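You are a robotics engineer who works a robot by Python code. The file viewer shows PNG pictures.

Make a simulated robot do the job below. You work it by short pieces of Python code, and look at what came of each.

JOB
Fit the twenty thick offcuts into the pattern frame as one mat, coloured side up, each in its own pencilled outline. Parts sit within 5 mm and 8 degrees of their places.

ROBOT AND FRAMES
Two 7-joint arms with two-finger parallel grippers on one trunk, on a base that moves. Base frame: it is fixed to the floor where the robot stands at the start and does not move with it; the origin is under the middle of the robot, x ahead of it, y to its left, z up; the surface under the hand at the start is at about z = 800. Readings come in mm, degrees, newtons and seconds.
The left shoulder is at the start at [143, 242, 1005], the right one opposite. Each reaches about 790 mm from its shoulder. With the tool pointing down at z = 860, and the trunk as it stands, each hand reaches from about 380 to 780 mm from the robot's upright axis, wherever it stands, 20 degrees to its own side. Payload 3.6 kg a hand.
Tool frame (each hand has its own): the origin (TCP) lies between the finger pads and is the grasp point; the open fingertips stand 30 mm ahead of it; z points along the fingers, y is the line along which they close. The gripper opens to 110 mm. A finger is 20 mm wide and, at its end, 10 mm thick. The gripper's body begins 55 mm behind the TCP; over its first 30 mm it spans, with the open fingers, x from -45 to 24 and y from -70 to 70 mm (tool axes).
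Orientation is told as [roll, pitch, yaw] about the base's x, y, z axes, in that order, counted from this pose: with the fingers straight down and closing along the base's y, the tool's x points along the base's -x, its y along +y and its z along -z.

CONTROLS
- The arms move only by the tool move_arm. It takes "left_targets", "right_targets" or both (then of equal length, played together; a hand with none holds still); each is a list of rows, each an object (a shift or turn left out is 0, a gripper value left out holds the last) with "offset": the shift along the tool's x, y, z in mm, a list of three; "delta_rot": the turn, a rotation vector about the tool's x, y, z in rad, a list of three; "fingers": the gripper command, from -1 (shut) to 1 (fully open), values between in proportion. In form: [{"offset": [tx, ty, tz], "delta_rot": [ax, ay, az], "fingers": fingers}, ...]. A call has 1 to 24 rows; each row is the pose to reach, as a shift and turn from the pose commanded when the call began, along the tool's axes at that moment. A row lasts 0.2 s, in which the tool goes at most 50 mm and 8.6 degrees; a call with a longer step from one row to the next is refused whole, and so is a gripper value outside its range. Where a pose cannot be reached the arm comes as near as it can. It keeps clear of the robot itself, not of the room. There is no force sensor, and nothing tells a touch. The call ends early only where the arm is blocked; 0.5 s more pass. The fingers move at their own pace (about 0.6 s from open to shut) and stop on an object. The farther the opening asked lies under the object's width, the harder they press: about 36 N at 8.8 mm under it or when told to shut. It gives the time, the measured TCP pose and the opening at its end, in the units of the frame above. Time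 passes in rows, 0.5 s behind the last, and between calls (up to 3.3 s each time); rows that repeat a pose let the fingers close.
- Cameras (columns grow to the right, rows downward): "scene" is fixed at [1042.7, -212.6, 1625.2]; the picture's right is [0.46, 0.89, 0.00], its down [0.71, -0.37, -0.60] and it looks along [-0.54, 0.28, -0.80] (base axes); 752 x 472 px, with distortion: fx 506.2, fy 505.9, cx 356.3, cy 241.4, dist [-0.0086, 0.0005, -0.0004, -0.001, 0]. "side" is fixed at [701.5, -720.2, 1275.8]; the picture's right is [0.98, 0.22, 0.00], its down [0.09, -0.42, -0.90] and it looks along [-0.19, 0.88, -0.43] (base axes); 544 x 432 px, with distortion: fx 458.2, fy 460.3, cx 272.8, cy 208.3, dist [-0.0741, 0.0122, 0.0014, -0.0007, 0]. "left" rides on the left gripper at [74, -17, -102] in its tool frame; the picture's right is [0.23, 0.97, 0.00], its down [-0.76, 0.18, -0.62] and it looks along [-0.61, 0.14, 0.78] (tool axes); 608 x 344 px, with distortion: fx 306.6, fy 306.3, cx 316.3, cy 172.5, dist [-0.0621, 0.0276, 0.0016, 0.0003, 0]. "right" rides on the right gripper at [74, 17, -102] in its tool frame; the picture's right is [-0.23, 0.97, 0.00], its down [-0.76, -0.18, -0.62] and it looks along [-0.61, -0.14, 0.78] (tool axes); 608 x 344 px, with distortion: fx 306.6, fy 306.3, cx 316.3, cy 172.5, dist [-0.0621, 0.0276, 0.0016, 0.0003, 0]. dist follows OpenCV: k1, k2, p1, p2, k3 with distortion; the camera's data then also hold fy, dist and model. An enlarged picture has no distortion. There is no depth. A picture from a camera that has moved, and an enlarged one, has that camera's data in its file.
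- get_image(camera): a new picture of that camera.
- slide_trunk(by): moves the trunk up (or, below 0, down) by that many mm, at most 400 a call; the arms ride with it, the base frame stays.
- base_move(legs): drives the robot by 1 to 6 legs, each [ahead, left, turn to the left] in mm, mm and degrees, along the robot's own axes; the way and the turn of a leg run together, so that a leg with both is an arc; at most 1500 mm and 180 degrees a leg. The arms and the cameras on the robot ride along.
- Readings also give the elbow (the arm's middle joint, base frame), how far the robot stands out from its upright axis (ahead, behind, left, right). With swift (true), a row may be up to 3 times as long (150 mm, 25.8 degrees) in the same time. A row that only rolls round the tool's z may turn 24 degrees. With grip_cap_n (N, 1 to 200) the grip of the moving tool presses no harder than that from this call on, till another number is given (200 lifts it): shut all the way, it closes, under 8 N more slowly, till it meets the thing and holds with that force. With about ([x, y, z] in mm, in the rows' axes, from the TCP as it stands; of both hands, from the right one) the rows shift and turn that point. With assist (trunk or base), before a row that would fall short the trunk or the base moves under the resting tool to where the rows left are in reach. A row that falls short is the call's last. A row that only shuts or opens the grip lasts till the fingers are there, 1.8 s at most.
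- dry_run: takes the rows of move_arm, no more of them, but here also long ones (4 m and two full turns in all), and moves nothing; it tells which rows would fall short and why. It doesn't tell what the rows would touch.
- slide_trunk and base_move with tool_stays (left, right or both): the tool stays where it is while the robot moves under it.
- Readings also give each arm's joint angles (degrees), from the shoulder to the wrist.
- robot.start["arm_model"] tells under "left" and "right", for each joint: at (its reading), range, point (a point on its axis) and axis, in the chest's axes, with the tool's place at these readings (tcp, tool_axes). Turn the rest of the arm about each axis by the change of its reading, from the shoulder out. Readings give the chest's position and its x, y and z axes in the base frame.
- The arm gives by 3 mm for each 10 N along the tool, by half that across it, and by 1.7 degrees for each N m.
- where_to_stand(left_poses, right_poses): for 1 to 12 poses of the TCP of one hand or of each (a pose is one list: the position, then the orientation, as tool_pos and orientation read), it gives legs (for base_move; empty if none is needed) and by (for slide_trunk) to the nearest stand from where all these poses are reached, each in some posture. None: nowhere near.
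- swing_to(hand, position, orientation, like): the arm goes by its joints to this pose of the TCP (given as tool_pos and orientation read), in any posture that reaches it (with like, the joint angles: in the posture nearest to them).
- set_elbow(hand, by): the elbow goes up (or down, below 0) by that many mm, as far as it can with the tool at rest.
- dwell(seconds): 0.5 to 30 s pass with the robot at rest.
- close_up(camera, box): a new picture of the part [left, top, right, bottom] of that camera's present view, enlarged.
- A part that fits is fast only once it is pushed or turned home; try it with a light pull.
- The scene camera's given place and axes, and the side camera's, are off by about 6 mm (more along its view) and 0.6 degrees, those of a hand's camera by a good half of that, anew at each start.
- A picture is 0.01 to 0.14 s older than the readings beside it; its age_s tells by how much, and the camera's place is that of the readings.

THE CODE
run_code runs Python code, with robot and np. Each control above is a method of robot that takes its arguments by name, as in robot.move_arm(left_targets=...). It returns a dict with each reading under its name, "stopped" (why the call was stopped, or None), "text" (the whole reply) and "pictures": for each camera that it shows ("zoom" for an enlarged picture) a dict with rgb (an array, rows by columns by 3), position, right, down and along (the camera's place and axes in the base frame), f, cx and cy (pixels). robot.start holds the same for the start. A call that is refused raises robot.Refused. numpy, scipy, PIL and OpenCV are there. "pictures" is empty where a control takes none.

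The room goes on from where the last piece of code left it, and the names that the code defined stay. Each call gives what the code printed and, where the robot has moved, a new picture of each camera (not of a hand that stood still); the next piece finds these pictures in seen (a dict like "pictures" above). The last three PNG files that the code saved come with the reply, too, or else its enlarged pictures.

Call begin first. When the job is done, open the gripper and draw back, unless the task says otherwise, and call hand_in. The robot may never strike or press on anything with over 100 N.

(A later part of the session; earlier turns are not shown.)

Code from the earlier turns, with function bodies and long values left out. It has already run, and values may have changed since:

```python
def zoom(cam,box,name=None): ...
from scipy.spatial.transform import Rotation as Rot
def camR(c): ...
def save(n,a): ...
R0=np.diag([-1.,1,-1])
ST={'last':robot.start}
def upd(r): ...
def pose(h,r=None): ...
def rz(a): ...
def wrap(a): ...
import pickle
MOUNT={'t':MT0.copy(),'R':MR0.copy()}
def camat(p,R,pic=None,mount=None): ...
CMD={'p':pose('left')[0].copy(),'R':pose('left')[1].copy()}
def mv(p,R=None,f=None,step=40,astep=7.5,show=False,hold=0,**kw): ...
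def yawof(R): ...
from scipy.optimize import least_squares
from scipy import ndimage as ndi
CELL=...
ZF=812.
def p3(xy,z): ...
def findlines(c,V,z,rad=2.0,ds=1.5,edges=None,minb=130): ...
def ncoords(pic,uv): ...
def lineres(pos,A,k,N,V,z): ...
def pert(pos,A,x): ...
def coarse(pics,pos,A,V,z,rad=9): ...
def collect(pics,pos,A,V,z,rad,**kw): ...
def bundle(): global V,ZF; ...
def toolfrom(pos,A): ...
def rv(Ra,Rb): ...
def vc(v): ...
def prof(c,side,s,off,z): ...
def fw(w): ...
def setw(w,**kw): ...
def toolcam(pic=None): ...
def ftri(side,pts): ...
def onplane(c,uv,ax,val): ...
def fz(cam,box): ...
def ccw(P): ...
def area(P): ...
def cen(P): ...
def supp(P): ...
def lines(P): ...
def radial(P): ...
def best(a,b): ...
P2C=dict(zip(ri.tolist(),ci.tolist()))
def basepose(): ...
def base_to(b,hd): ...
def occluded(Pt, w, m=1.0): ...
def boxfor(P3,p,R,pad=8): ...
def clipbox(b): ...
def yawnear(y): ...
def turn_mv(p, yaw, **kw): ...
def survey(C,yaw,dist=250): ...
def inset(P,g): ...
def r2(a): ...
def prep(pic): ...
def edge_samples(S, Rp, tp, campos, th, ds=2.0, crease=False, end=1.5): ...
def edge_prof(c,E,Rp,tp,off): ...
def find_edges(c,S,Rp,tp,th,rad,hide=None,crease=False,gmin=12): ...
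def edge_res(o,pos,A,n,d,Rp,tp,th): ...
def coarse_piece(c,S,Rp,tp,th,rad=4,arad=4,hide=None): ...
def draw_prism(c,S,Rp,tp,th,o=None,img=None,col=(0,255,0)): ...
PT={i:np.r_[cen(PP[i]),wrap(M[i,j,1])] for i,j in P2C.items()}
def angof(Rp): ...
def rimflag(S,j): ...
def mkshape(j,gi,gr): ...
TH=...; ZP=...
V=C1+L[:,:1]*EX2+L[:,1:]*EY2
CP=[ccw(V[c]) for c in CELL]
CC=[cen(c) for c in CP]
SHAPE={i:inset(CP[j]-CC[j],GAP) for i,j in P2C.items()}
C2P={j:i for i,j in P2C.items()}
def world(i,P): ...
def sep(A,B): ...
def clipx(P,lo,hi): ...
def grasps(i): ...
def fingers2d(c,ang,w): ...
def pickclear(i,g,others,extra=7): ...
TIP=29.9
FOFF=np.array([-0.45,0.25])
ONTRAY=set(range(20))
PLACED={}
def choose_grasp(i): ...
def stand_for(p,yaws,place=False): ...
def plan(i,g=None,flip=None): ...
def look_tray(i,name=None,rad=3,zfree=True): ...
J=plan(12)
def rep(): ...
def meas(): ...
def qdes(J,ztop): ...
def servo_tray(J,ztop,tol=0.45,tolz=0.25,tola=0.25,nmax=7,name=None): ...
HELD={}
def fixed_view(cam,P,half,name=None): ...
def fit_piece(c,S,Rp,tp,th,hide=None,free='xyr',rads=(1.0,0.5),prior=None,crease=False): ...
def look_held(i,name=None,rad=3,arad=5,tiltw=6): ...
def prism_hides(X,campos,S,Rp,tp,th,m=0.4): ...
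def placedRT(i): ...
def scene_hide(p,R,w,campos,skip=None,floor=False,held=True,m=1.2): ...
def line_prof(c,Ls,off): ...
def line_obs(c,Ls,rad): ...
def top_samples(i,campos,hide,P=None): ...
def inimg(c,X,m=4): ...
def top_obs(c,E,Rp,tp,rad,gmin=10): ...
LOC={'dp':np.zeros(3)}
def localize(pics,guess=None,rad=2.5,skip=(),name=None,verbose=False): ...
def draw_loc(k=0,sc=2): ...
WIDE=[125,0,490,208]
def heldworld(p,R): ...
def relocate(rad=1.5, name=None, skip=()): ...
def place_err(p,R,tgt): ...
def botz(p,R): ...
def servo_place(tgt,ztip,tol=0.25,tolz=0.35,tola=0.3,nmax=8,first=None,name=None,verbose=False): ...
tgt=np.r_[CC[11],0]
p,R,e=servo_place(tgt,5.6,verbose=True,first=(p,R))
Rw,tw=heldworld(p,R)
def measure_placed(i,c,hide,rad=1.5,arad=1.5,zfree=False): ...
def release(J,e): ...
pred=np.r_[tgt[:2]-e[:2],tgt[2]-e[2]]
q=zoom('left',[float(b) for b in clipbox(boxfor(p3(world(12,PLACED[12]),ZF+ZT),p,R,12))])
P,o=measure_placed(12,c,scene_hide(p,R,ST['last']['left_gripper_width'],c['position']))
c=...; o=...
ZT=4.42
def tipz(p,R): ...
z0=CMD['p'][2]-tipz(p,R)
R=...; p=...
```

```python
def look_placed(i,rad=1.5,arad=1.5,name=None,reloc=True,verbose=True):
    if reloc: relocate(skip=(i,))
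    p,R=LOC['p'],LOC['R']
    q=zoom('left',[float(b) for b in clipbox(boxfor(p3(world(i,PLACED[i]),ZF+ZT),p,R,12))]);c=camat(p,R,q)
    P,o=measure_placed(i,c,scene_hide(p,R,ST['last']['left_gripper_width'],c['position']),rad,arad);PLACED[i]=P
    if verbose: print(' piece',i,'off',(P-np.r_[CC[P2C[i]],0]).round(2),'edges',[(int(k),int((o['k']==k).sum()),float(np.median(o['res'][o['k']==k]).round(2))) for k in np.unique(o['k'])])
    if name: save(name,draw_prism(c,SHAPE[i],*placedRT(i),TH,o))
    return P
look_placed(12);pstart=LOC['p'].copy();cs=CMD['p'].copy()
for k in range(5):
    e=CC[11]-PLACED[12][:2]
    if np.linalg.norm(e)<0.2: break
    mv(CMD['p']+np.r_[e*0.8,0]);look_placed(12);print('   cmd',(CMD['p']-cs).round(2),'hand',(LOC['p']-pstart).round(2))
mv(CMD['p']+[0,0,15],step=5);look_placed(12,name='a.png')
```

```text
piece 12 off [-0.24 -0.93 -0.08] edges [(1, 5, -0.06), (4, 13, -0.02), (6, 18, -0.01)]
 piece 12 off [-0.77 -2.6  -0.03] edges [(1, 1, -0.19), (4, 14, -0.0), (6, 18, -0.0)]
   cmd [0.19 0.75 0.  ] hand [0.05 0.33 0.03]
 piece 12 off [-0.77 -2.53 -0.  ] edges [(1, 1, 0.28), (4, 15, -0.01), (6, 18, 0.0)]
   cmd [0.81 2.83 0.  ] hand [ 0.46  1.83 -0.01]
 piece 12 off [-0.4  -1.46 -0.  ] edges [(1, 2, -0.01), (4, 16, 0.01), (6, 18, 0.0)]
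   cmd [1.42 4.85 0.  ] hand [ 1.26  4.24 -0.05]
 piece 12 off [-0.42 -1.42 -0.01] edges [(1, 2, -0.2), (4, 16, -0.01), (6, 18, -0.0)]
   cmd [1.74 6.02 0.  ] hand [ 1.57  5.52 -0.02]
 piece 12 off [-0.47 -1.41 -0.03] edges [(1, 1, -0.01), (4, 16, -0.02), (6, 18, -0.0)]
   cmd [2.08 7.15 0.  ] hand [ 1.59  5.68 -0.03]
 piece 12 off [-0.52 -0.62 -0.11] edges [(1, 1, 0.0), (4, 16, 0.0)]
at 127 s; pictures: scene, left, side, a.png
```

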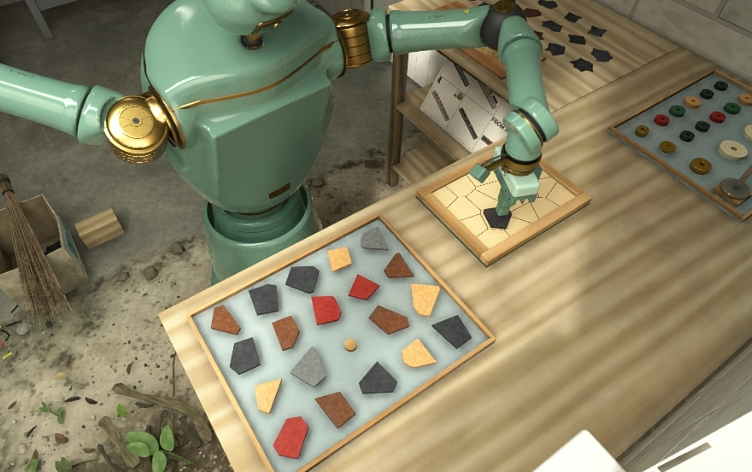

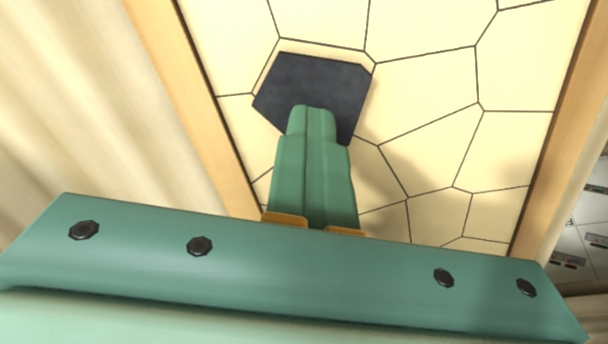

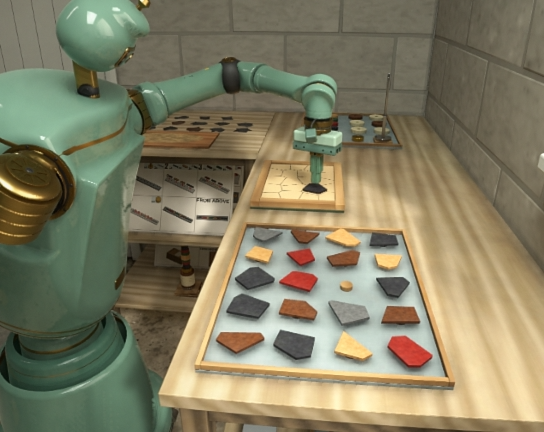

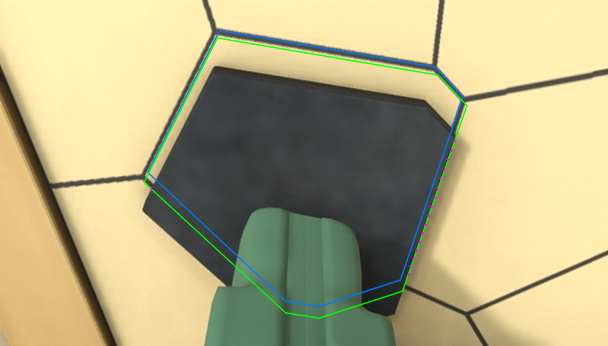

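```python
def inner_score(G,step=0.1):
    # favour an edge that has no other edge just inside it
    Gs=np.sqrt(ndi.gaussian_filter1d(np.nan_to_num(G),1.2,axis=1))
    inn=np.max([np.roll(Gs,k,1) for k in range(7,20,2)],0)
    return Gs-0.6*inn
def measure_placed(i,c,hide,rad=1.5,arad=1.5,P0=None):
    P=(PLACED[i] if P0 is None else P0).copy();prep(c);nd=lines(SHAPE[i]);pos,A=np.array(c['position']),camR(c)
    E,Rp,tp=top_samples(i,pos,hide,P)
    if rad>0:
        Rr=rad*1.42+np.radians(arad)*40+2.5;off=np.arange(-Rr,Rr,0.1);G=inner_score(edge_prof(c,E,Rp,tp,off))*np.where(E[:,8]<0,1,0.6)[:,None]
        g=np.arange(-rad,rad+.01,0.15);X=np.stack(np.meshgrid(g,g,np.arange(-arad,arad+.01,0.3),indexing='ij'),-1).reshape(-1,3)
        Jm=np.c_[E[:,5],E[:,6],np.radians(-E[:,3]*E[:,5]+E[:,2]*E[:,6])];idx=np.clip(np.round((X@Jm.T+Rr)/0.1).astype(int),0,len(off)-1)
        x=X[G[np.arange(len(E))[None],idx].mean(1).argmax()];P=P+np.r_[r2(P[2])@x[:2],x[2]]
    for rd in (0.5,0.35):
        E,Rp,tp=top_samples(i,pos,hide,P);o=top_obs(c,E,Rp,tp,rd,6)
        f=lambda x:edge_res(o,pos,A,*nd,rz(np.radians(P[2]+x[2])),np.r_[P[:2]+x[:2],ZF+ZT],TH)
        s=least_squares(lambda x:np.r_[f(x),x*0.05],np.zeros(3),loss='cauchy',f_scale=0.12);o['res']=f(s.x);P=P+s.x
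    o['tot']=len(E);return P,o
PLACED[12][:2]=CC[11]+[-0.1+1.6,-0.7+5.7]
mv(np.r_[PLACED[12][:2],ZF+TIP+25],f=1,hold=3)
look_placed(12,2.5,2,name='a.png')
nohide=lambda X:np.zeros(len(X),bool)
c=fixed_view('side',np.r_[PLACED[12][:2],ZF],35);P2,o=measure_placed(12,c,nohide);print('side',(P2-PLACED[12]).round(2))
c=fixed_view('scene',np.r_[PLACED[12][:2],ZF],35);P2,o=measure_placed(12,c,nohide);print('scene',(P2-PLACED[12]).round(2))
def scale_fit(i):
    p,R=LOC['p'],LOC['R'];w=ST['last']['left_gripper_width'];Rp,tp=placedRT(i)
    q=zoom('left',[float(b) for b in clipbox(boxfor(p3(world(i,PLACED[i]),ZF+ZT),p,R,12))]);prep(q);c=camat(p,R,q)
    R2,t2,o=fit_piece(c,SHAPE[i],Rp,tp,TH,lambda X:occluded((X-p)@R,w,1.5),'xyzr',(0.6,0.5,0.4));print('scale fit',(t2-tp).round(2),len(o['k']))
scale_fit(12)
```

```text
piece 12 off [ 1.15  5.18 -0.02] edges [(1, 19, -0.08), (2, 2, -0.07), (3, 8, 0.02), (4, 19, -0.03), (6, 18, -0.04)]
side [ 0.1   0.13 -0.07]
scene [ 0.15  0.12 -0.06]
scale fit [ 0.02  0.21 -0.36] 87
at 127 s; pictures: scene, left, side, a.png
```

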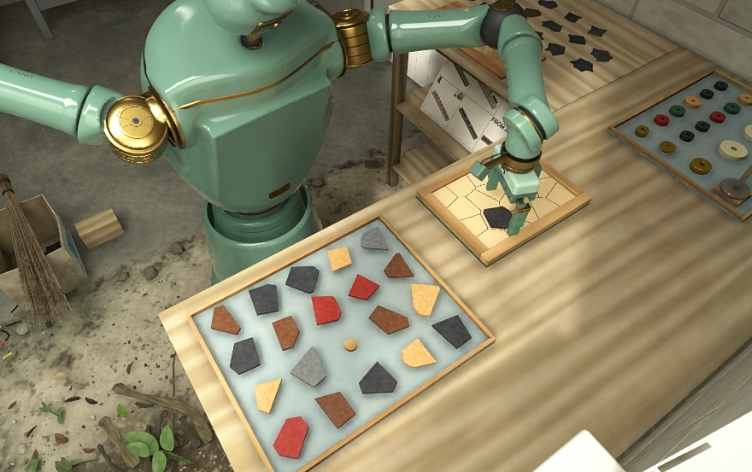

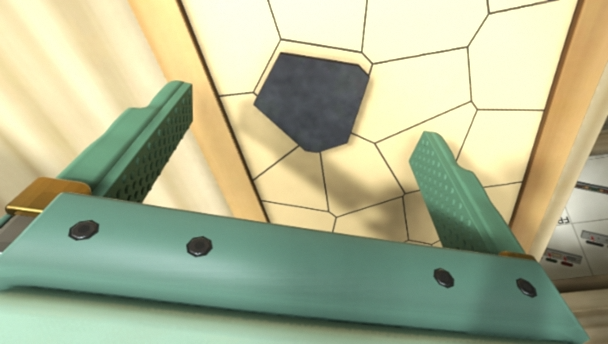

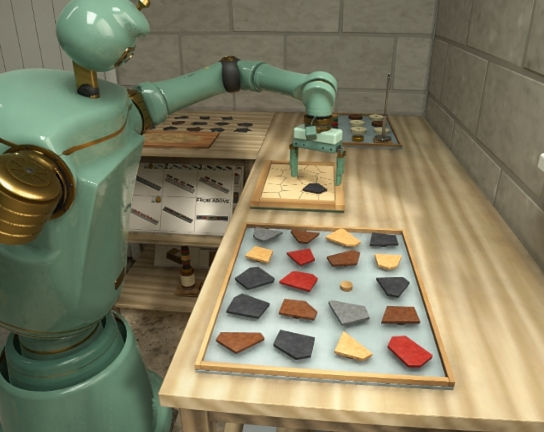

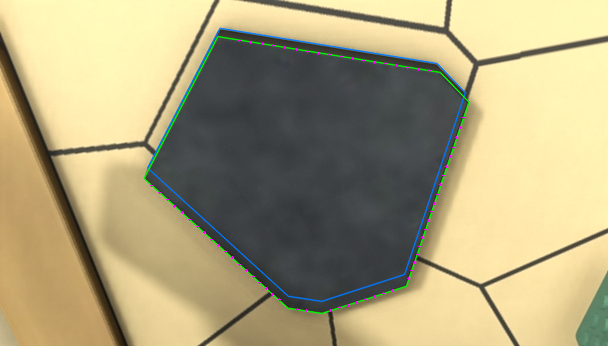

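```python
GAP=0.67;SHAPE={i:inset(CP[j]-CC[j],GAP) for i,j in P2C.items()}
def servo_tool(xy,yaw,ztip,tol=0.5,tolz=0.3,nmax=6,skip=()):
    for it in range(nmax+1):
        p,R=relocate(skip=skip);d=np.r_[xy-(p+R@np.r_[FOFF,TIP])[:2],ztip-tipz(p,R)];da=wrap(yaw-yawof(R))
        if (np.hypot(*d[:2])<tol and abs(d[2])<tolz and abs(da)<0.6) or it==nmax: break
        mv(CMD['p']+d*(1 if np.abs(d).max()>1.5 else 0.75),rz(np.radians(da if abs(da)>0.4 else 0))@CMD['R'],step=8)
    print(' tool servo',it,d.round(2),round(da,2));return p,R
def regrasp(J,depth,force=6):
    i=J['i'];g=J['g'];P=PLACED[i];setw(g['w']+8)
    xy=P[:2]+r2(P[2])@g['c'];yaw=P[2]+g['ang']+180*J['flip']
    servo_tool(xy,yaw,8,1.0,1.0,skip=(i,));p,R=servo_tool(xy,yaw,4.7-depth,skip=(i,))
    Rp,tp=placedRT(i);HELD.update(i=i,R=R.T@Rp,t=R.T@(tp-p));del PLACED[i];print(' expect',HELD['t'].round(2))
    upd(robot.move_arm(left_targets=[{'fingers':-1}],grip_cap_n=force))
    mv(CMD['p']+[0,0,10],step=5)
    Rq,tq,o=look_held(i,rad=1.5,arad=2);HELD.update(R=Rq,t=tq)
def release(J,tgt,e,dw=5,lift=16):
    i=J['i'];w=ST['last']['left_gripper_width'];p0=LOC['p'].copy();pred=tgt-e
    setw(w+dw);HELD.clear();PLACED[i]=pred.copy()
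    p,R=relocate(skip=(i,));print(' hand moved at opening',(p-p0).round(2))
    mv(CMD['p']+[0,0,lift],step=8);setw(110)
    P=look_placed(i,name='a.png');print(' landed vs predicted',(P-pred).round(2),'in tool',(R.T@np.r_[(P-pred)[:2],0])[:2].round(2))
    return P
regrasp(J,2.0)
p,R,e=servo_place(tgt,8.5,tol=0.5,tolz=0.8)
p,R,e=servo_place(tgt,5.4,first=(p,R),tol=0.35,tolz=0.4)
release(J,tgt,e)
```

```text
tool servo 1 [0.15 0.87 0.44] 0.24
 tool servo 1 [ 0.05 -0.46 -0.12] 0.28
 expect [ 3.    3.71 28.44]
 held t [ 3.31  3.56 28.14] tilt [0.21 0.03] ang -72.9 n 71 0.03 w 56.1
 servo 3 err [ 0.43 -0.12 -0.13] tip 8.73 bottom 6.12 tooltilt [-0.22 -0.07] lines 196/0.01 edges 0/0.00 sd [0.03 0.04 0.08] vs read [-0.4  0.8  0.9] [-0.03 -0.    0.03]
 servo 2 err [-0.12 -0.1  -0.13] tip 5.31 bottom 2.69 tooltilt [-0.18 -0.08] lines 158/0.01 edges 0/0.00 sd [0.03 0.05 0.08] vs read [-0.9 -1.4  1. ] [-0.01  0.06  0.03]
 hand moved at opening [ 0.25 -0.38  0.05]
 piece 12 off [0.01 0.11 0.03] edges [(1, 19, 0.03), (2, 2, 0.02), (3, 8, 0.04), (4, 19, 0.01), (6, 18, 0.03)]
 landed vs predicted [-0.11  0.02 -0.1 ] in tool [0.02 0.11]
at 140 s; pictures: scene, left, side, a.png
```

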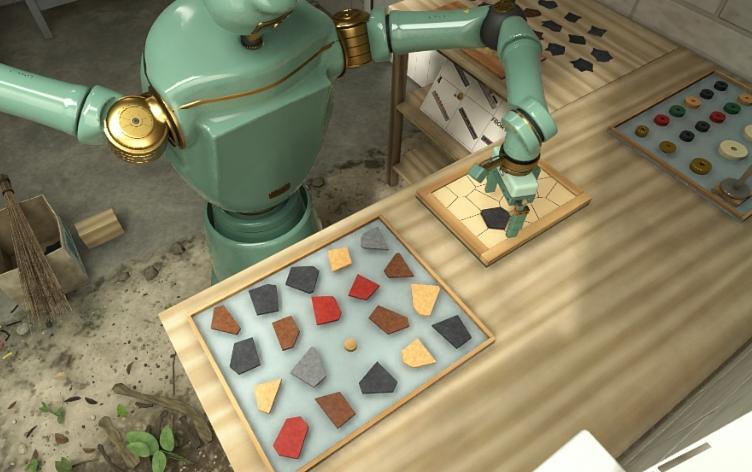

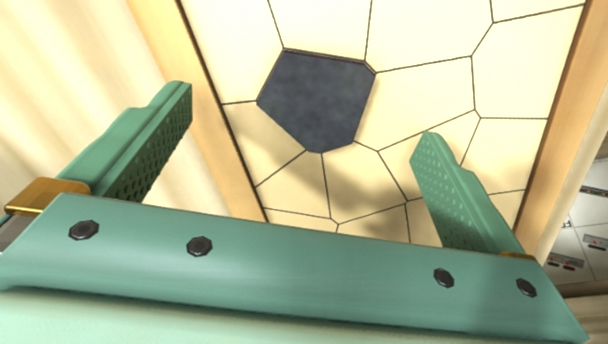

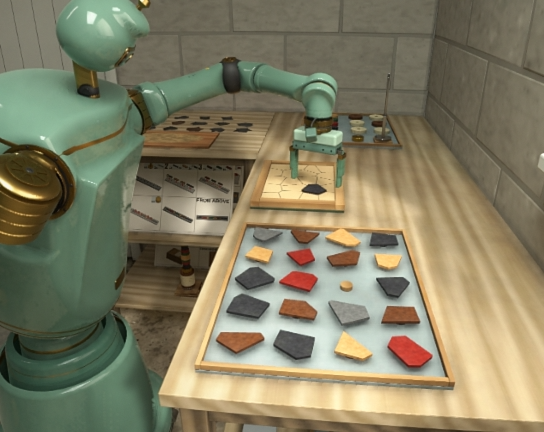

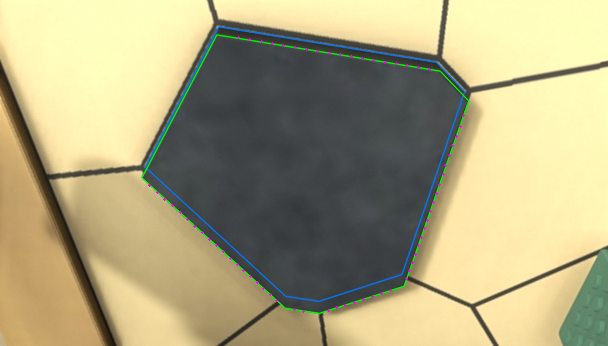

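```python
GAP=0.65;SHAPE={i:inset(CP[j]-CC[j],GAP) for i,j in P2C.items()};PHYS={i:inset(CP[j]-CC[j],0.55) for i,j in P2C.items()}
def level():
    # take out the tilt that the reading shows
    R=pose('left')[1];e=np.cross(R[:,2],[0,0,-1])
    if np.degrees(np.linalg.norm(e))>0.25: CMDR=Rot.from_rotvec(e*0.7).as_matrix()@CMD['R'];return CMDR
    return CMD['R']
def servo_tray(J,ztop,tol=0.6,tolz=0.25,tola=0.7,nmax=7,name=None,lev=False,rad=3):
    for it in range(nmax+1):
        Rq,tq,o=look_tray(J['i'],name,rad if it==0 else 2);p,R=pose('left')
        if len(o['k'])<35 or np.median(np.abs(o['res']))>0.13: raise RuntimeError('poor fit %d %.2f'%(len(o['k']),np.median(np.abs(o['res']))))
        d=R@(tq+Rq@np.r_[J['g']['c'],0]-np.r_[FOFF,ztop]);ang=angof(R@Rq);da=wrap(ang+J['g']['ang']+180*J['flip']-yawof(R))
        if it==0: PT[J['i']]=np.r_[(p+R@tq)[:2]+(p+R@tq-p-R@MOUNT['t'])[:2]*0,ang]
        if (np.hypot(*d[:2])<tol and abs(d[2])<tolz and abs(da)<tola and not(lev and it==0)) or it==nmax: break
        gain=1.0 if np.abs(d).max()>1.5 else 0.7
        mv(CMD['p']+d*gain,rz(np.radians(da*0.8 if abs(da)>0.4 else 0))@(level() if lev and it==0 else CMD['R']),step=8)
    print(' tray servo',it,d.round(2),round(da,2),'n',len(o['k']),np.median(np.abs(o['res'])).round(3),'tilt',np.degrees(R[:2,2]).round(2),'z read',(p[2]-ZP-tq[2]).round(2))
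    return Rq,tq,d
def pick(J,depth=2.1,extra=7):
    i=J['i'];g=J['g']
    print('PICK',i,'cell',J['j'],'k',g['k'],'w',round(g['w'],1),'clear',np.round(pickclear(i,g,ONTRAY,extra),1))
    mv(np.r_[CMD['p'][:2],905],step=30)
    base_to(J['b1'],J['h1'])
    turn_mv(np.r_[J['pk'][:2],895],J['y1'],f=fw(g['w']+extra))
    mv(np.r_[J['pk'][:2],ZP+TIP+7],step=20)
    servo_tray(J,TIP+3.5,tol=0.8,tolz=1.0,lev=True,rad=4,nmax=3)
    Rq,tq,d=servo_tray(J,TIP-depth,nmax=9)
    if d[2]<-0.5 or d[2]>0.8 or np.hypot(*d[:2])>1.3: raise RuntimeError('not settled')
    HELD.update(i=i,R=Rq,t=tq);print(' expect',tq.round(2))
    upd(robot.move_arm(left_targets=[{'fingers':-1}],grip_cap_n=6))
    mv(CMD['p']+[0,0,12],step=6);ONTRAY.discard(i)
    Rq,tq,o=look_held(i,'b.png',rad=2,arad=3,tiltw=4);HELD.update(R=Rq,t=tq)
    if len(o['k'])<30 or np.median(np.abs(o['res']))>0.12 or abs(ST['last']['left_gripper_width']-g['w'])>2: raise RuntimeError('bad hold')
def poly(i,P): return PHYS[i]@r2(P[2]).T+P[:2]
RIMP=ccw(V[38:42])
NB={j:[k for k in range(20) if k!=j and len(set(CELL[j])&set(CELL[k]))>=2] for j in range(20)}
def clearances(i,P):
    A=poly(i,P);n,d=lines(RIMP);out={}
    for k,c in enumerate((d-A@n.T).min(0)):
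        if c<4: out['rim%d'%k]=c
    for j in NB[P2C[i]]:
        o=C2P[j]
        if o in PLACED: out[o]=sep(A,poly(o,PLACED[o]))
    return out
from scipy.optimize import minimize
def target(i):
    P0=np.r_[CC[P2C[i]],0]
    f=lambda x:sum(np.exp(-c/0.35) for c in clearances(i,P0+x).values())+0.9*(x[0]**2+x[1]**2+0.3*x[2]**2)
    x=minimize(f,np.zeros(3),method='Powell').x;return P0+x
def fmt(cl): return {k:round(float(c),2) for k,c in cl.items()}
def approach(J):
    i=J['i'];mv(np.r_[CMD['p'][:2],905],step=25)
    base_to(J['b2'],J['h2'])
    turn_mv(np.r_[J['pl'][:2],895],J['y2'],step=30)
    mv(np.r_[J['pl'][:2],ZF+TIP+16],step=20)
    mv(CMD['p']+[0,0,-2],level())
    t0=HELD['t'].copy();Rq,tq,o=look_held(i,rad=1,arad=1.5,tiltw=4);HELD.update(R=Rq,t=tq)
    p,R=localize([zoom('left',WIDE)],rad=3,verbose=True)
    tg=target(i);print(' target',(tg-np.r_[CC[J['j']],0]).round(2),fmt(clearances(i,tg)))
    zt=max(tipz(p,R)-botz(p,R)+6.0,7.5)
    p,R,e=servo_place(tg,zt,tol=0.35,tolz=0.7,tola=0.3,first=(p,R),name='c.png')
    return tg,p,R,e
def insert(J,tg,p,R):
    i=J['i']
    p,R,e=servo_place(tg,5.45,first=(p,R),tol=0.4,tolz=0.45,tola=0.4,nmax=5)
    t0=HELD['t'].copy();Rq,tq,o=look_held(i,rad=0,tiltw=2)
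    cl=clearances(i,tg-e);print(' clear',fmt(cl),'slip',(tq-t0).round(2))
    if min(list(cl.values())+[9])<0.1 or np.abs(tq-t0).max()>0.6: raise RuntimeError('check before release')
    return release(J,tg,e)
def save_state(): pickle.dump({k:globals()[k] for k in 'V ZF ZP TH ZT MOUNT PT PLACED ONTRAY SHAPE CP CC P2C SC TRAY'.split()},open('state.pkl','wb'))
J=plan(13);pick(J);tg,p,R,e=approach(J)
```

```text
PICK 13 cell 6 k 0 w 59.2 clear [ 8.  86.3]
 tray servo 1 [-0.64  0.1  -0.33] -0.02 n 90 0.027 tilt [-0.08  0.21] z read 0.35
 tray servo 1 [ 0.31 -0.08 -0.01] -0.06 n 90 0.027 tilt [-0.08  0.21] z read 0.38
 expect [-2.9  -4.68 27.81]
 held t [-3.09 -4.49 27.31] tilt [-0.36  0.21] ang -73.18 n 73 0.023 w 58.9
 held t [-2.84 -4.32 27.01] tilt [-0.55  0.58] ang -73.36 n 73 0.045 w 58.9
 loc lines 140/0.02 edges 42/0.09 sd [0.04 0.03 0.05] vs read [ 0.3 -0.2  1. ] [-0.07 -0.02  0.14]
 target [-0.06  0.02  0.03] {12: 1.14}
 servo 4 err [0.09 0.04 0.04] tip 7.89 bottom 6.08 tooltilt [-0.08 -0.14] lines 126/0.02 edges 43/0.08 sd [0.04 0.04 0.06] vs read [-0.4 -0.6  1.1] [-0.07 -0.04  0.14]
at 157 s; pictures: scene, right, left, side, b.png, c.png
```

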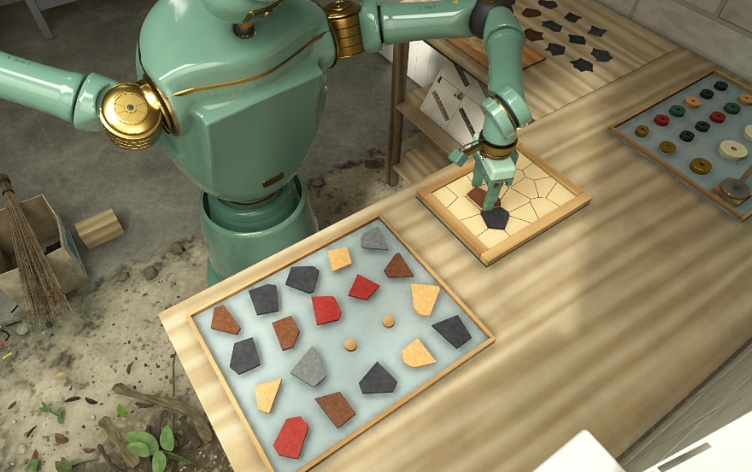

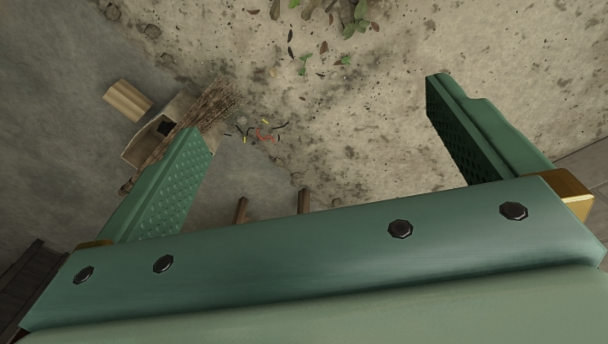

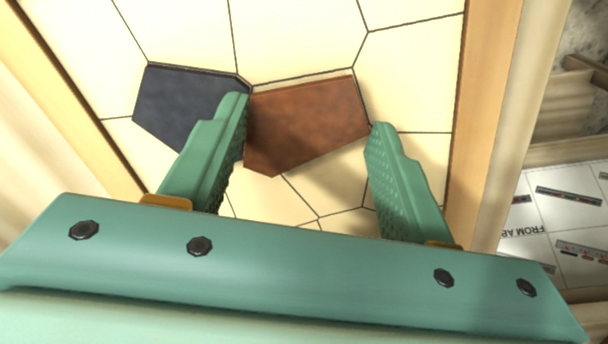

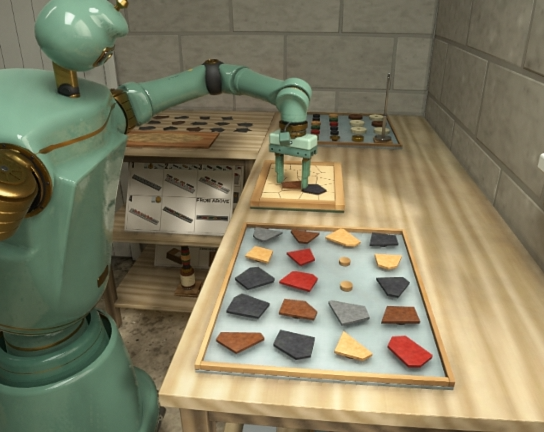

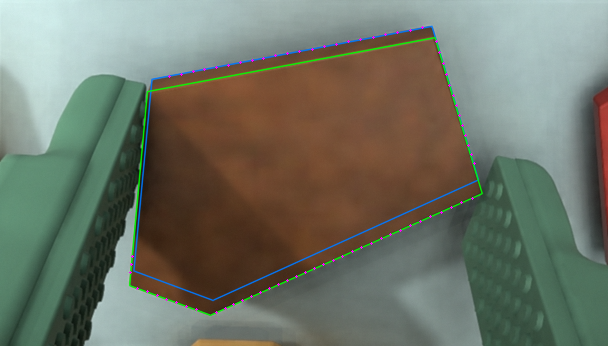

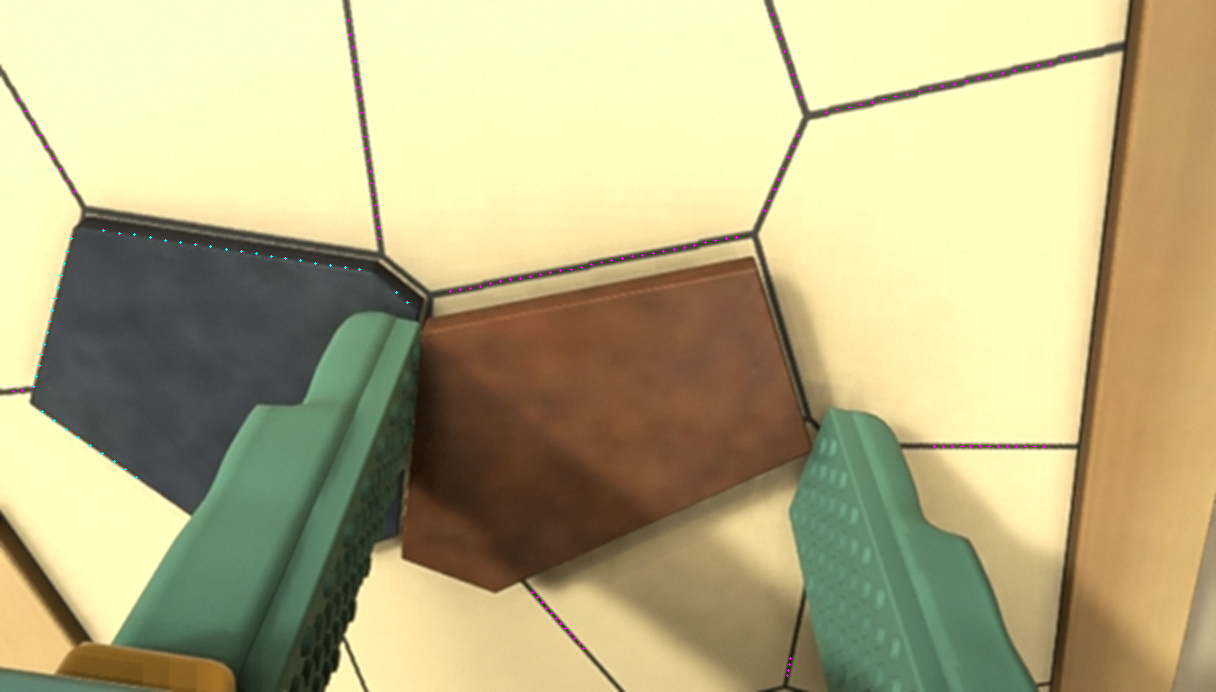

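```python
def cross(i):
    p,R=LOC['p'],LOC['R'];Rw,tw=heldworld(p,R);w=ST['last']['left_gripper_width'];dh=(tw-p-R@MOUNT['t']);dh=dh[:2]/-dh[2]
    for cam in ('scene','side'):
        c=fixed_view(cam,tw,35);prep(c);old=MOUNT['t'].copy()
        def hide(X):
            MOUNT['t']=R.T@(c['position']-p);h=occluded((X-p)@R,w,2.0);MOUNT['t']=old;return h
        try:
            R2,t2,o=fit_piece(c,SHAPE[i],Rw,tw,TH,hide,'xy',(0.9,0.6))
            d=(tw-c['position']);d=d[:2]/-d[2]-dh;s=(t2-tw)[:2]
            print(' ',cam,'shift',s.round(2),'dz',(s@d/(d@d)).round(2),len(o['k']),np.median(np.abs(o['res'])).round(2))
        except Exception as ex: print(cam,'no fit')
cross(13)
insert(J,tg,p,R)
```

```text
scene shift [0.58 0.04] dz -0.74 52 0.07
  side shift [ 0.52 -0.55] dz -0.35 51 0.12
 servo 2 err [-0.22  0.33  0.02] tip 5.38 bottom 3.58 tooltilt [-0.1  -0.14] lines 90/0.02 edges 41/0.06 sd [0.04 0.04 0.06] vs read [ 0.4 -0.7  0.7] [-0.07 -0.02  0.07]
 held t [-2.55 -4.16 26.54] tilt [-1.04  1.39] ang -73.47 n 72 0.029 w 58.9
 clear {12: 0.83} slip [ 0.29  0.17 -0.48]
 hand moved at opening [-0.36  0.37 -0.58]
 piece 13 off [0.27 0.13 0.15] edges [(0, 19, 0.03), (1, 7, -0.03), (2, 27, 0.18), (4, 22, 0.07)]
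 landed vs predicted [0.11 0.44 0.14] in tool [-0.45  0.02]
at 161 s; pictures: scene, left, side, a.png
```

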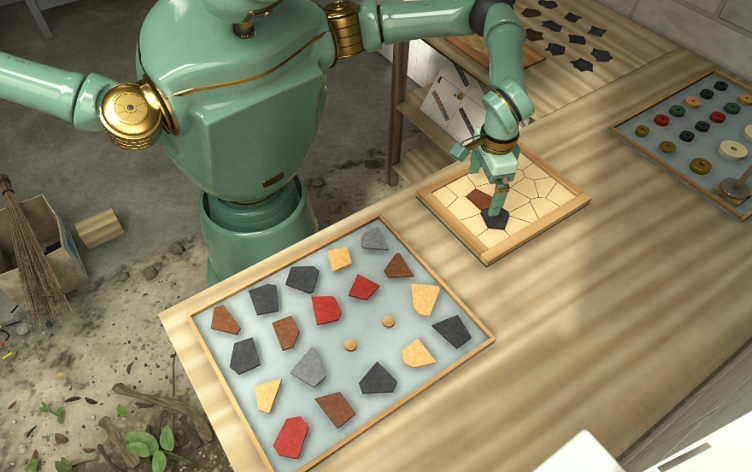

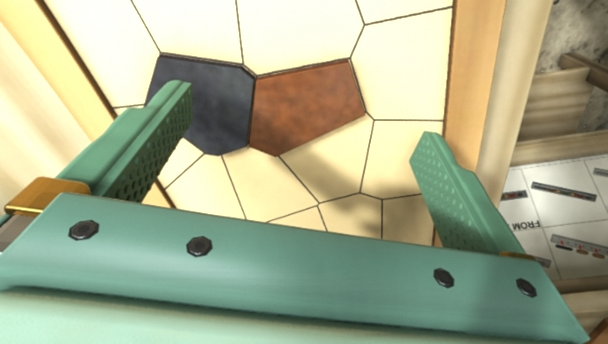

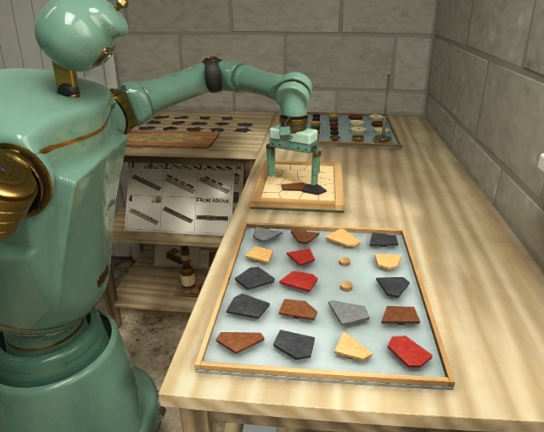

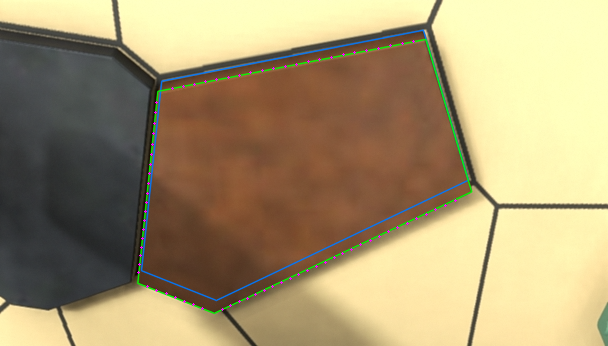

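```python
def look_held(i,name=None,rad=3,arad=5,tiltw=6,zw=0,m=2.0):
    w=ST['last']['left_gripper_width'];Rq,tq=HELD['R'],HELD['t']
    q=zoom('left',[float(b) for b in clipbox(boxfor(p3(SHAPE[i],0)@Rq.T+tq,np.zeros(3),np.eye(3),12))]);prep(q);c=toolcam(q)
    hide=lambda X:occluded(X,w,m)
    if rad>0: Rq,tq=coarse_piece(c,SHAPE[i],Rq,tq,TH,rad,arad,hide)
    Rq,tq,o=fit_piece(c,SHAPE[i],Rq,tq,TH,hide,'xyzabr',(0.8,0.5,0.35) if rad>0 else (0.5,0.35),prior={'a':tiltw,'b':tiltw,'z':zw})
    if name: save(name,draw_prism(c,SHAPE[i],Rq,tq,TH,o))
    print(' held t',tq.round(2),'tilt',np.degrees(Rq[:2,2]).round(2),'ang',angof(R0@Rq).round(2),'n',len(o['k']),np.median(np.abs(o['res'])).round(3),'w',w)
    return Rq,tq,o
def pick(J,depth=2.1,extra=7):
    i=J['i'];g=J['g']
    print('PICK',i,'cell',J['j'],'k',g['k'],'w',round(g['w'],1),'clear',np.round(pickclear(i,g,ONTRAY,extra),1))
    mv(np.r_[CMD['p'][:2],905],step=30)
    base_to(J['b1'],J['h1'])
    turn_mv(np.r_[J['pk'][:2],895],J['y1'],f=fw(g['w']+extra))
    mv(np.r_[J['pk'][:2],ZP+TIP+7],step=20)
    servo_tray(J,TIP+3.5,tol=0.8,tolz=1.0,lev=True,rad=4,nmax=3)
    Rq,tq,d=servo_tray(J,TIP-depth,nmax=9)
    if d[2]<-0.5 or d[2]>0.8 or np.hypot(*d[:2])>1.3: raise RuntimeError('not settled')
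    HELD.update(i=i,R=Rq,t=tq);print(' expect',tq.round(2))
    upd(robot.move_arm(left_targets=[{'fingers':-1}],grip_cap_n=6))
    mv(CMD['p']+[0,0,12],step=6);ONTRAY.discard(i)
    Rq,tq,o=look_held(i,'b.png',rad=2,arad=3,tiltw=6,zw=4);HELD.update(R=Rq,t=tq)
    if len(o['k'])<30 or np.median(np.abs(o['res']))>0.12 or abs(ST['last']['left_gripper_width']-g['w'])>2: raise RuntimeError('bad hold')
def approach(J):
    i=J['i'];mv(np.r_[CMD['p'][:2],905],step=25)
    base_to(J['b2'],J['h2'])
    turn_mv(np.r_[J['pl'][:2],895],J['y2'],step=30)
    mv(np.r_[J['pl'][:2],ZF+TIP+16],step=20)
    mv(CMD['p']+[0,0,-2],level())
    t0=HELD['t'].copy();Rq,tq,o=look_held(i,rad=0,tiltw=30,zw=40)
    if np.abs(tq-t0).max()>0.35 or len(o['k'])<25: raise RuntimeError('moved in the hand?')
    p,R=localize([zoom('left',WIDE)],rad=3,verbose=True)
    tg=target(i);print(' target',(tg-np.r_[CC[J['j']],0]).round(2),fmt(clearances(i,tg)))
    zt=max(tipz(p,R)-botz(p,R)+5.9,7.5)
    p,R,e=servo_place(tg,zt,tol=0.35,tolz=0.7,tola=0.3,first=(p,R),name='c.png')
    return tg,p,R,e
def insert(J,tg,p,R):
    i=J['i']
    p,R,e=servo_place(tg,5.45,first=(p,R),tol=0.4,tolz=0.45,tola=0.4,nmax=5)
    t0=HELD['t'].copy();Rq,tq,o=look_held(i,rad=0,tiltw=30,zw=40)
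    cl=clearances(i,tg-e);print(' clear',fmt(cl),'slip',(tq-t0).round(2))
    if min(list(cl.values())+[9])<0.1 or np.abs(tq-t0).max()>0.4 or len(o['k'])<25: raise RuntimeError('check before release')
    return release(J,tg,e)
def scene_check(ids,name=None,update=False):
    for i in ids:
        c=fixed_view('scene',np.r_[PLACED[i][:2],ZF+ZT],40);P2,o=measure_placed(i,c,nohide,1.0,1.0)
        print(' scene',i,'off',(P2-np.r_[CC[P2C[i]],0]).round(2),'vs hand',(P2-PLACED[i]).round(2),'%d/%d'%((np.abs(o['res'])<0.2).sum(),o['tot']))
        if name: save(name,draw_prism(c,SHAPE[i],rz(np.radians(P2[2])),np.r_[P2[:2],ZF+ZT],TH,o))
J=plan(8);pick(J);scene_check([12,13]);tg,p,R,e=approach(J);cross(8);insert(J,tg,p,R);save_state()
```

```text
PICK 8 cell 10 k 2 w 48.6 clear [ 9.  88.9]
 tray servo 1 [-0.3   0.22  0.35] -0.24 n 82 0.032 tilt [-0.1   0.17] z read 0.42
 tray servo 8 [-0.5  -0.27 -0.03] -0.22 n 82 0.027 tilt [-0.1   0.17] z read -0.76
 expect [10.49 -3.39 27.84]
 held t [10.65 -3.14 27.68] tilt [ 0.09 -0.16] ang 94.82 n 64 0.025 w 47.9
 scene 12 off [ 0.12  0.19 -0.09] vs hand [ 0.12  0.08 -0.11] 61/61
 scene 13 off [0.21 0.22 0.16] vs hand [-0.06  0.09  0.01] 88/89
 held t [10.67 -3.15 27.67] tilt [ 0.1  -0.16] ang 94.81 n 63 0.07 w 47.9
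 loc lines 43/0.02 edges 58/0.12 sd [0.11 0.08 0.18] vs read [-0.9 -0.3  0.9] [-0.01  0.05  0.1 ]
 target [-0.04  0.14  0.  ] {'rim3': 0.7, 12: 1.07}
 servo 3 err [0.   0.16 0.08] tip 7.79 bottom 5.57 tooltilt [0.09 0.07] lines 42/0.01 edges 59/0.13 sd [0.1  0.07 0.16] vs read [0.6 0.6 0.3] [-0.02  0.02  0.01]
numpy/_core/fromnumeric.py:3860: RuntimeWarning: Mean of empty slice.
  return _methods._mean(a, axis=axis, dtype=dtype,
numpy/_core/_methods.py:144: RuntimeWarning: invalid value encountered in scalar divide
  ret = ret.dtype.type(ret / rcount)
  scene shift [-0.06  0.57] dz 0.4 0 nan
  side shift [-0.62 -0.01] dz 0.02 6 0.04
 servo 2 err [0.22 0.17 0.08] tip 5.47 bottom 3.24 tooltilt [0.09 0.07] lines 41/0.01 edges 59/0.15 sd [0.1  0.07 0.16] vs read [ 0.   0.7 -0.2] [-0.02  0.02  0.  ]
 held t [10.65 -3.09 27.67] tilt [ 0.1  -0.16] ang 94.86 n 62 0.066 w 47.9
 clear {'rim3': 0.52, 12: 1.25} slip [-0.01  0.05 -0.01]
 hand moved at opening [ 0.91  0.02 -0.74]
 piece 8 off [0.55 0.3  0.03] edges [(0, 16, -0.09), (2, 19, -0.07), (3, 20, -0.02)]
 landed vs predicted [0.81 0.32 0.11] in tool [0.39 0.78]
at 188 s; pictures: scene, right, left, side, b.png, c.png, a.png
```

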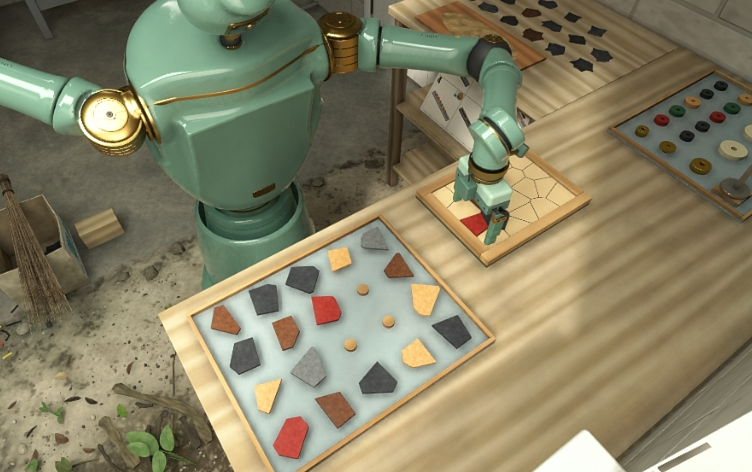

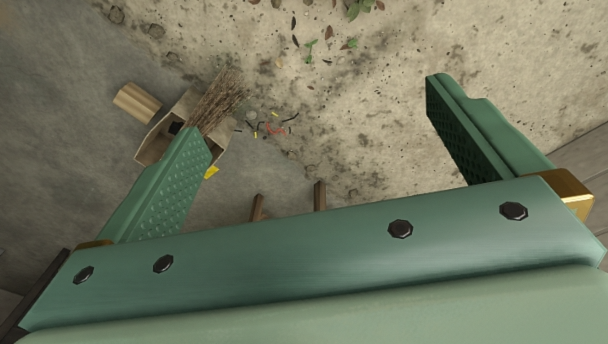

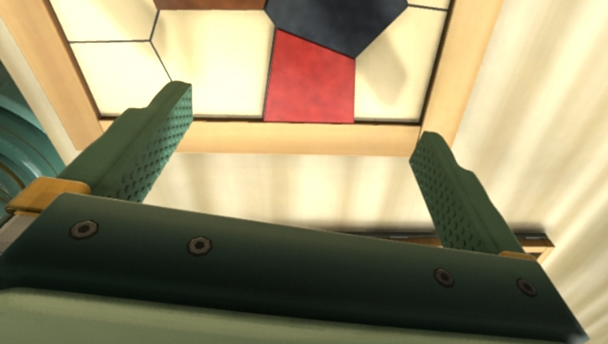

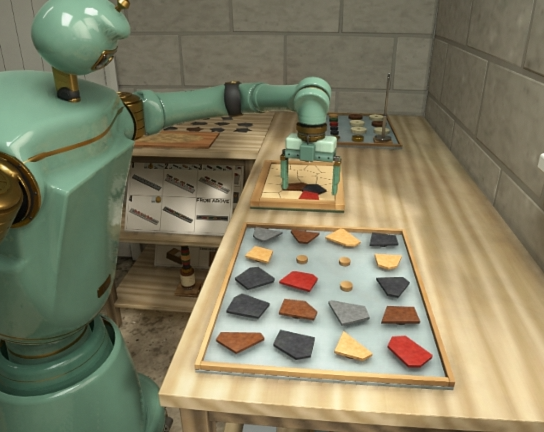

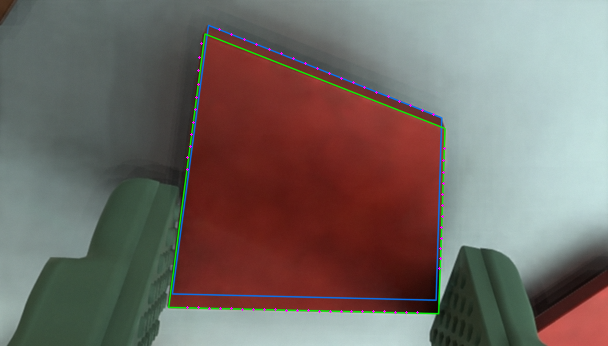

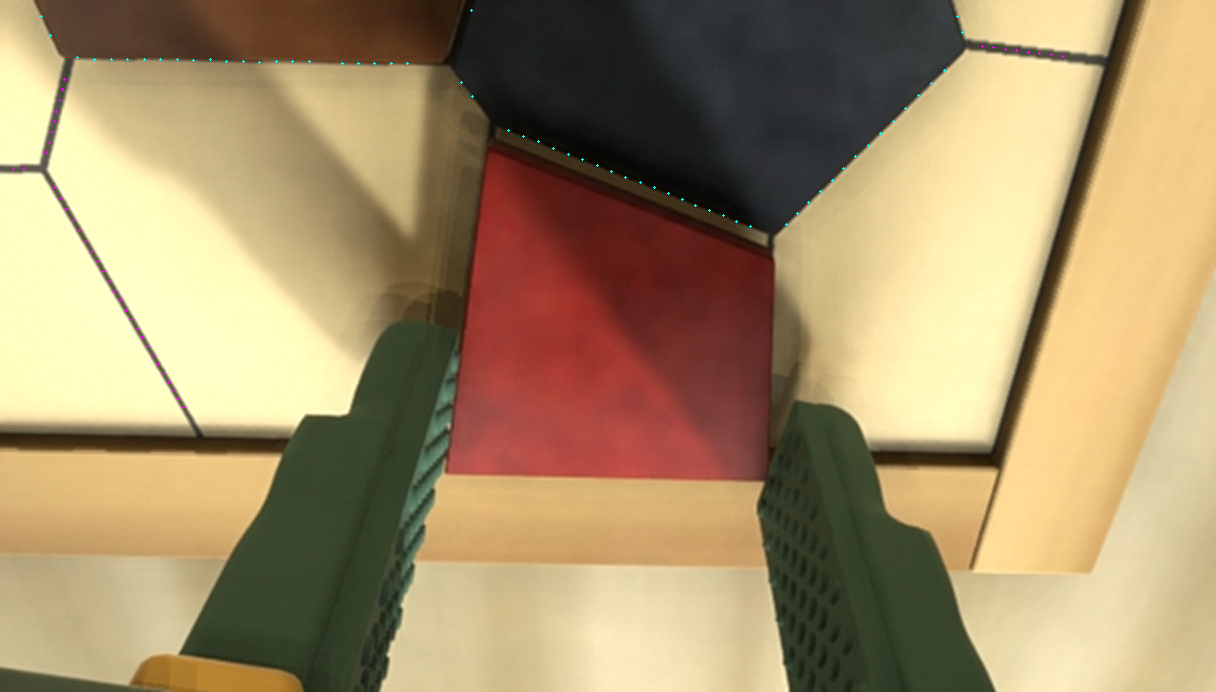

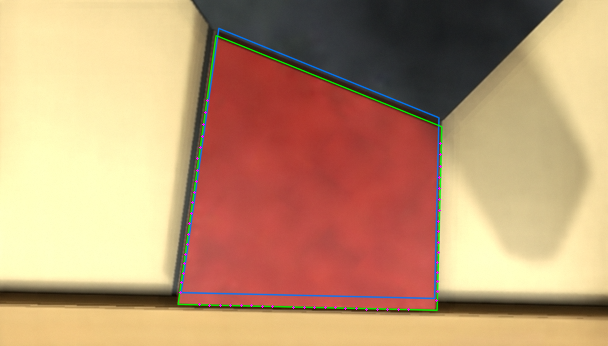

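```python
def drag(i,goal,press=1.3,tol=0.2):
    P=PLACED[i].copy();goal=CC[P2C[i]]+np.array(goal,float)
    z=max(CMD['p'][2],ZF+TIP+14)
    mv(np.r_[CMD['p'][:2],z]);mv(np.r_[CMD['p'][:2]+P[:2]-LOC['p'][:2],ZF+TIP+14],f=-1,hold=3)
    p,R=relocate(skip=(i,));mv(CMD['p']+np.r_[P[:2]-p[:2],6.5-tipz(p,R)],step=8);p,R=relocate(skip=(i,));z0=CMD['p'][2]-tipz(p,R);ref=p.copy()
    mv(CMD['p']+[0,0,4.7-press-tipz(p,R)],step=1.5);p,R=relocate(skip=(i,))
    for k in range(3):
        if tipz(p,R)<4.95: break
        ref=p.copy();mv(CMD['p']+[0,0,-0.6]);p,R=relocate(skip=(i,))
    ref=(ref+p)/2;print(' touch at',tipz(p,R).round(2),'cmd',(CMD['p'][2]-z0).round(2))
    for k in range(7):
        e=goal-(P[:2]+(p-ref)[:2])
        if np.linalg.norm(e)<tol: break
        mv(CMD['p']+np.r_[e*0.8,0]);p,R=relocate(skip=(i,))
    print(' dragged',k,(p-ref)[:2].round(2),'left',e.round(2));PLACED[i][:2]=P[:2]+(p-ref)[:2]
    mv(CMD['p']+[0,0,18],step=9);setw(110)
    return look_placed(i,name='a.png')
drag(8,[-0.1,-0.1])
for i in (6,2): print(i,fmt(clearances(i,target(i))))
```

```text
touch at 3.1 cmd 3.4
 dragged 3 [-0.56 -0.44] left [-0.09  0.04]
 piece 8 off [-0.62 -0.62  1.17] edges [(0, 15, 0.04), (1, 18, 0.09), (2, 19, 0.02), (3, 19, 0.17)]
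6 {'rim0': 0.67, 'rim3': 0.7, 8: 1.28, 12: 0.96}
2 {'rim3': 0.68, 13: 0.99, 8: 0.53, 12: 1.38}
at 196 s; pictures: scene, left, side, a.png
```

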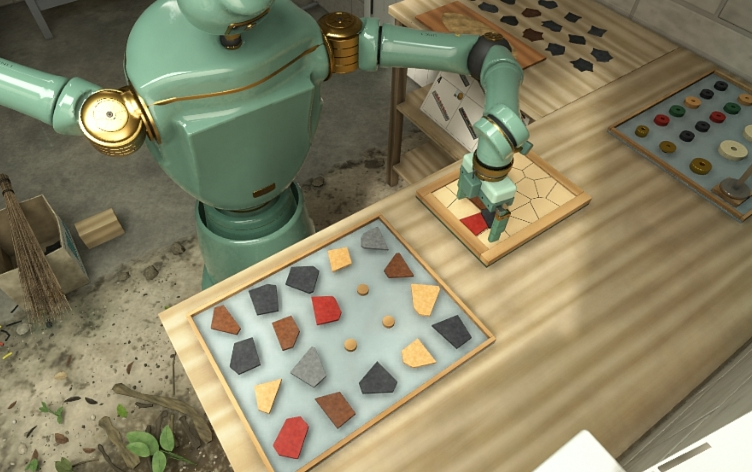

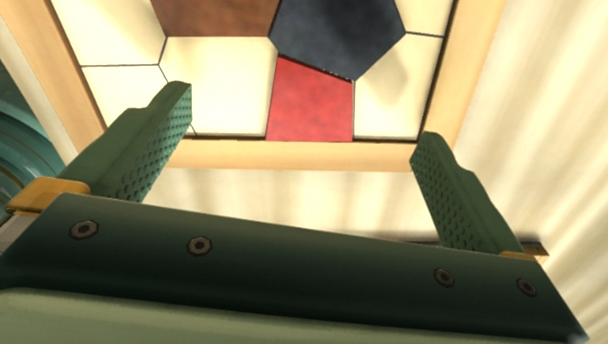

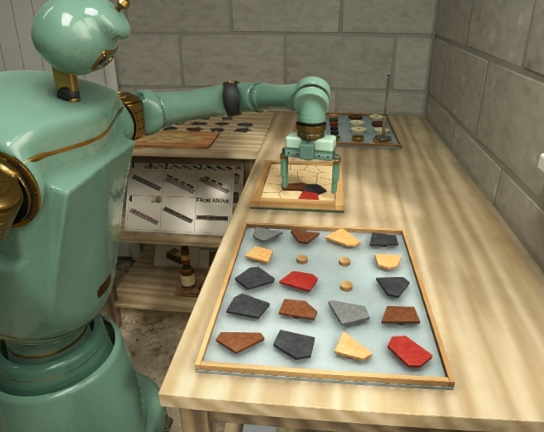

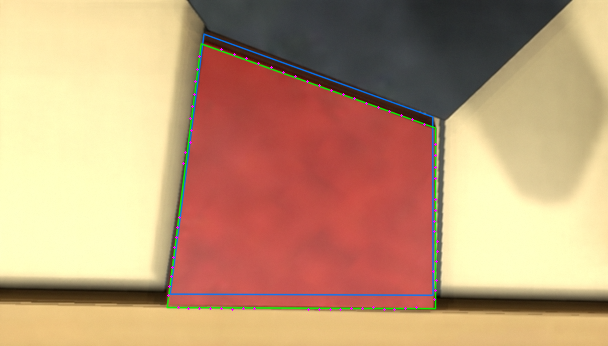

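```python
print(LOC['info']);save('c.png',draw_loc())
mv(np.r_[CMD['p'][:2]+[-30,90],930])
scene_check([12,13,8],'a.png')
c=fixed_view('side',np.r_[PLACED[8][:2]+[0,20],ZF],35);P2,o=measure_placed(8,c,nohide);print('side',(P2-PLACED[8]).round(2));save('b.png',draw_prism(c,SHAPE[8],*placedRT(8),TH,o))
```

```text
lines 27/0.01 edges 65/0.13 sd [0.11 0.09 0.19] vs read [-0.3  0.1 -0.4] [-0.01  0.01 -0.02]
 scene 12 off [ 0.13  0.21 -0.05] vs hand [ 0.12  0.1  -0.08] 61/61
 scene 13 off [0.21 0.22 0.17] vs hand [-0.06  0.09  0.02] 88/89
 scene 8 off [-0.75  0.09  0.48] vs hand [-0.13  0.71 -0.69] 80/80
side [ 0.1   0.42 -0.61]
at 197 s; pictures: scene, left, side, c.png, a.png, b.png
```

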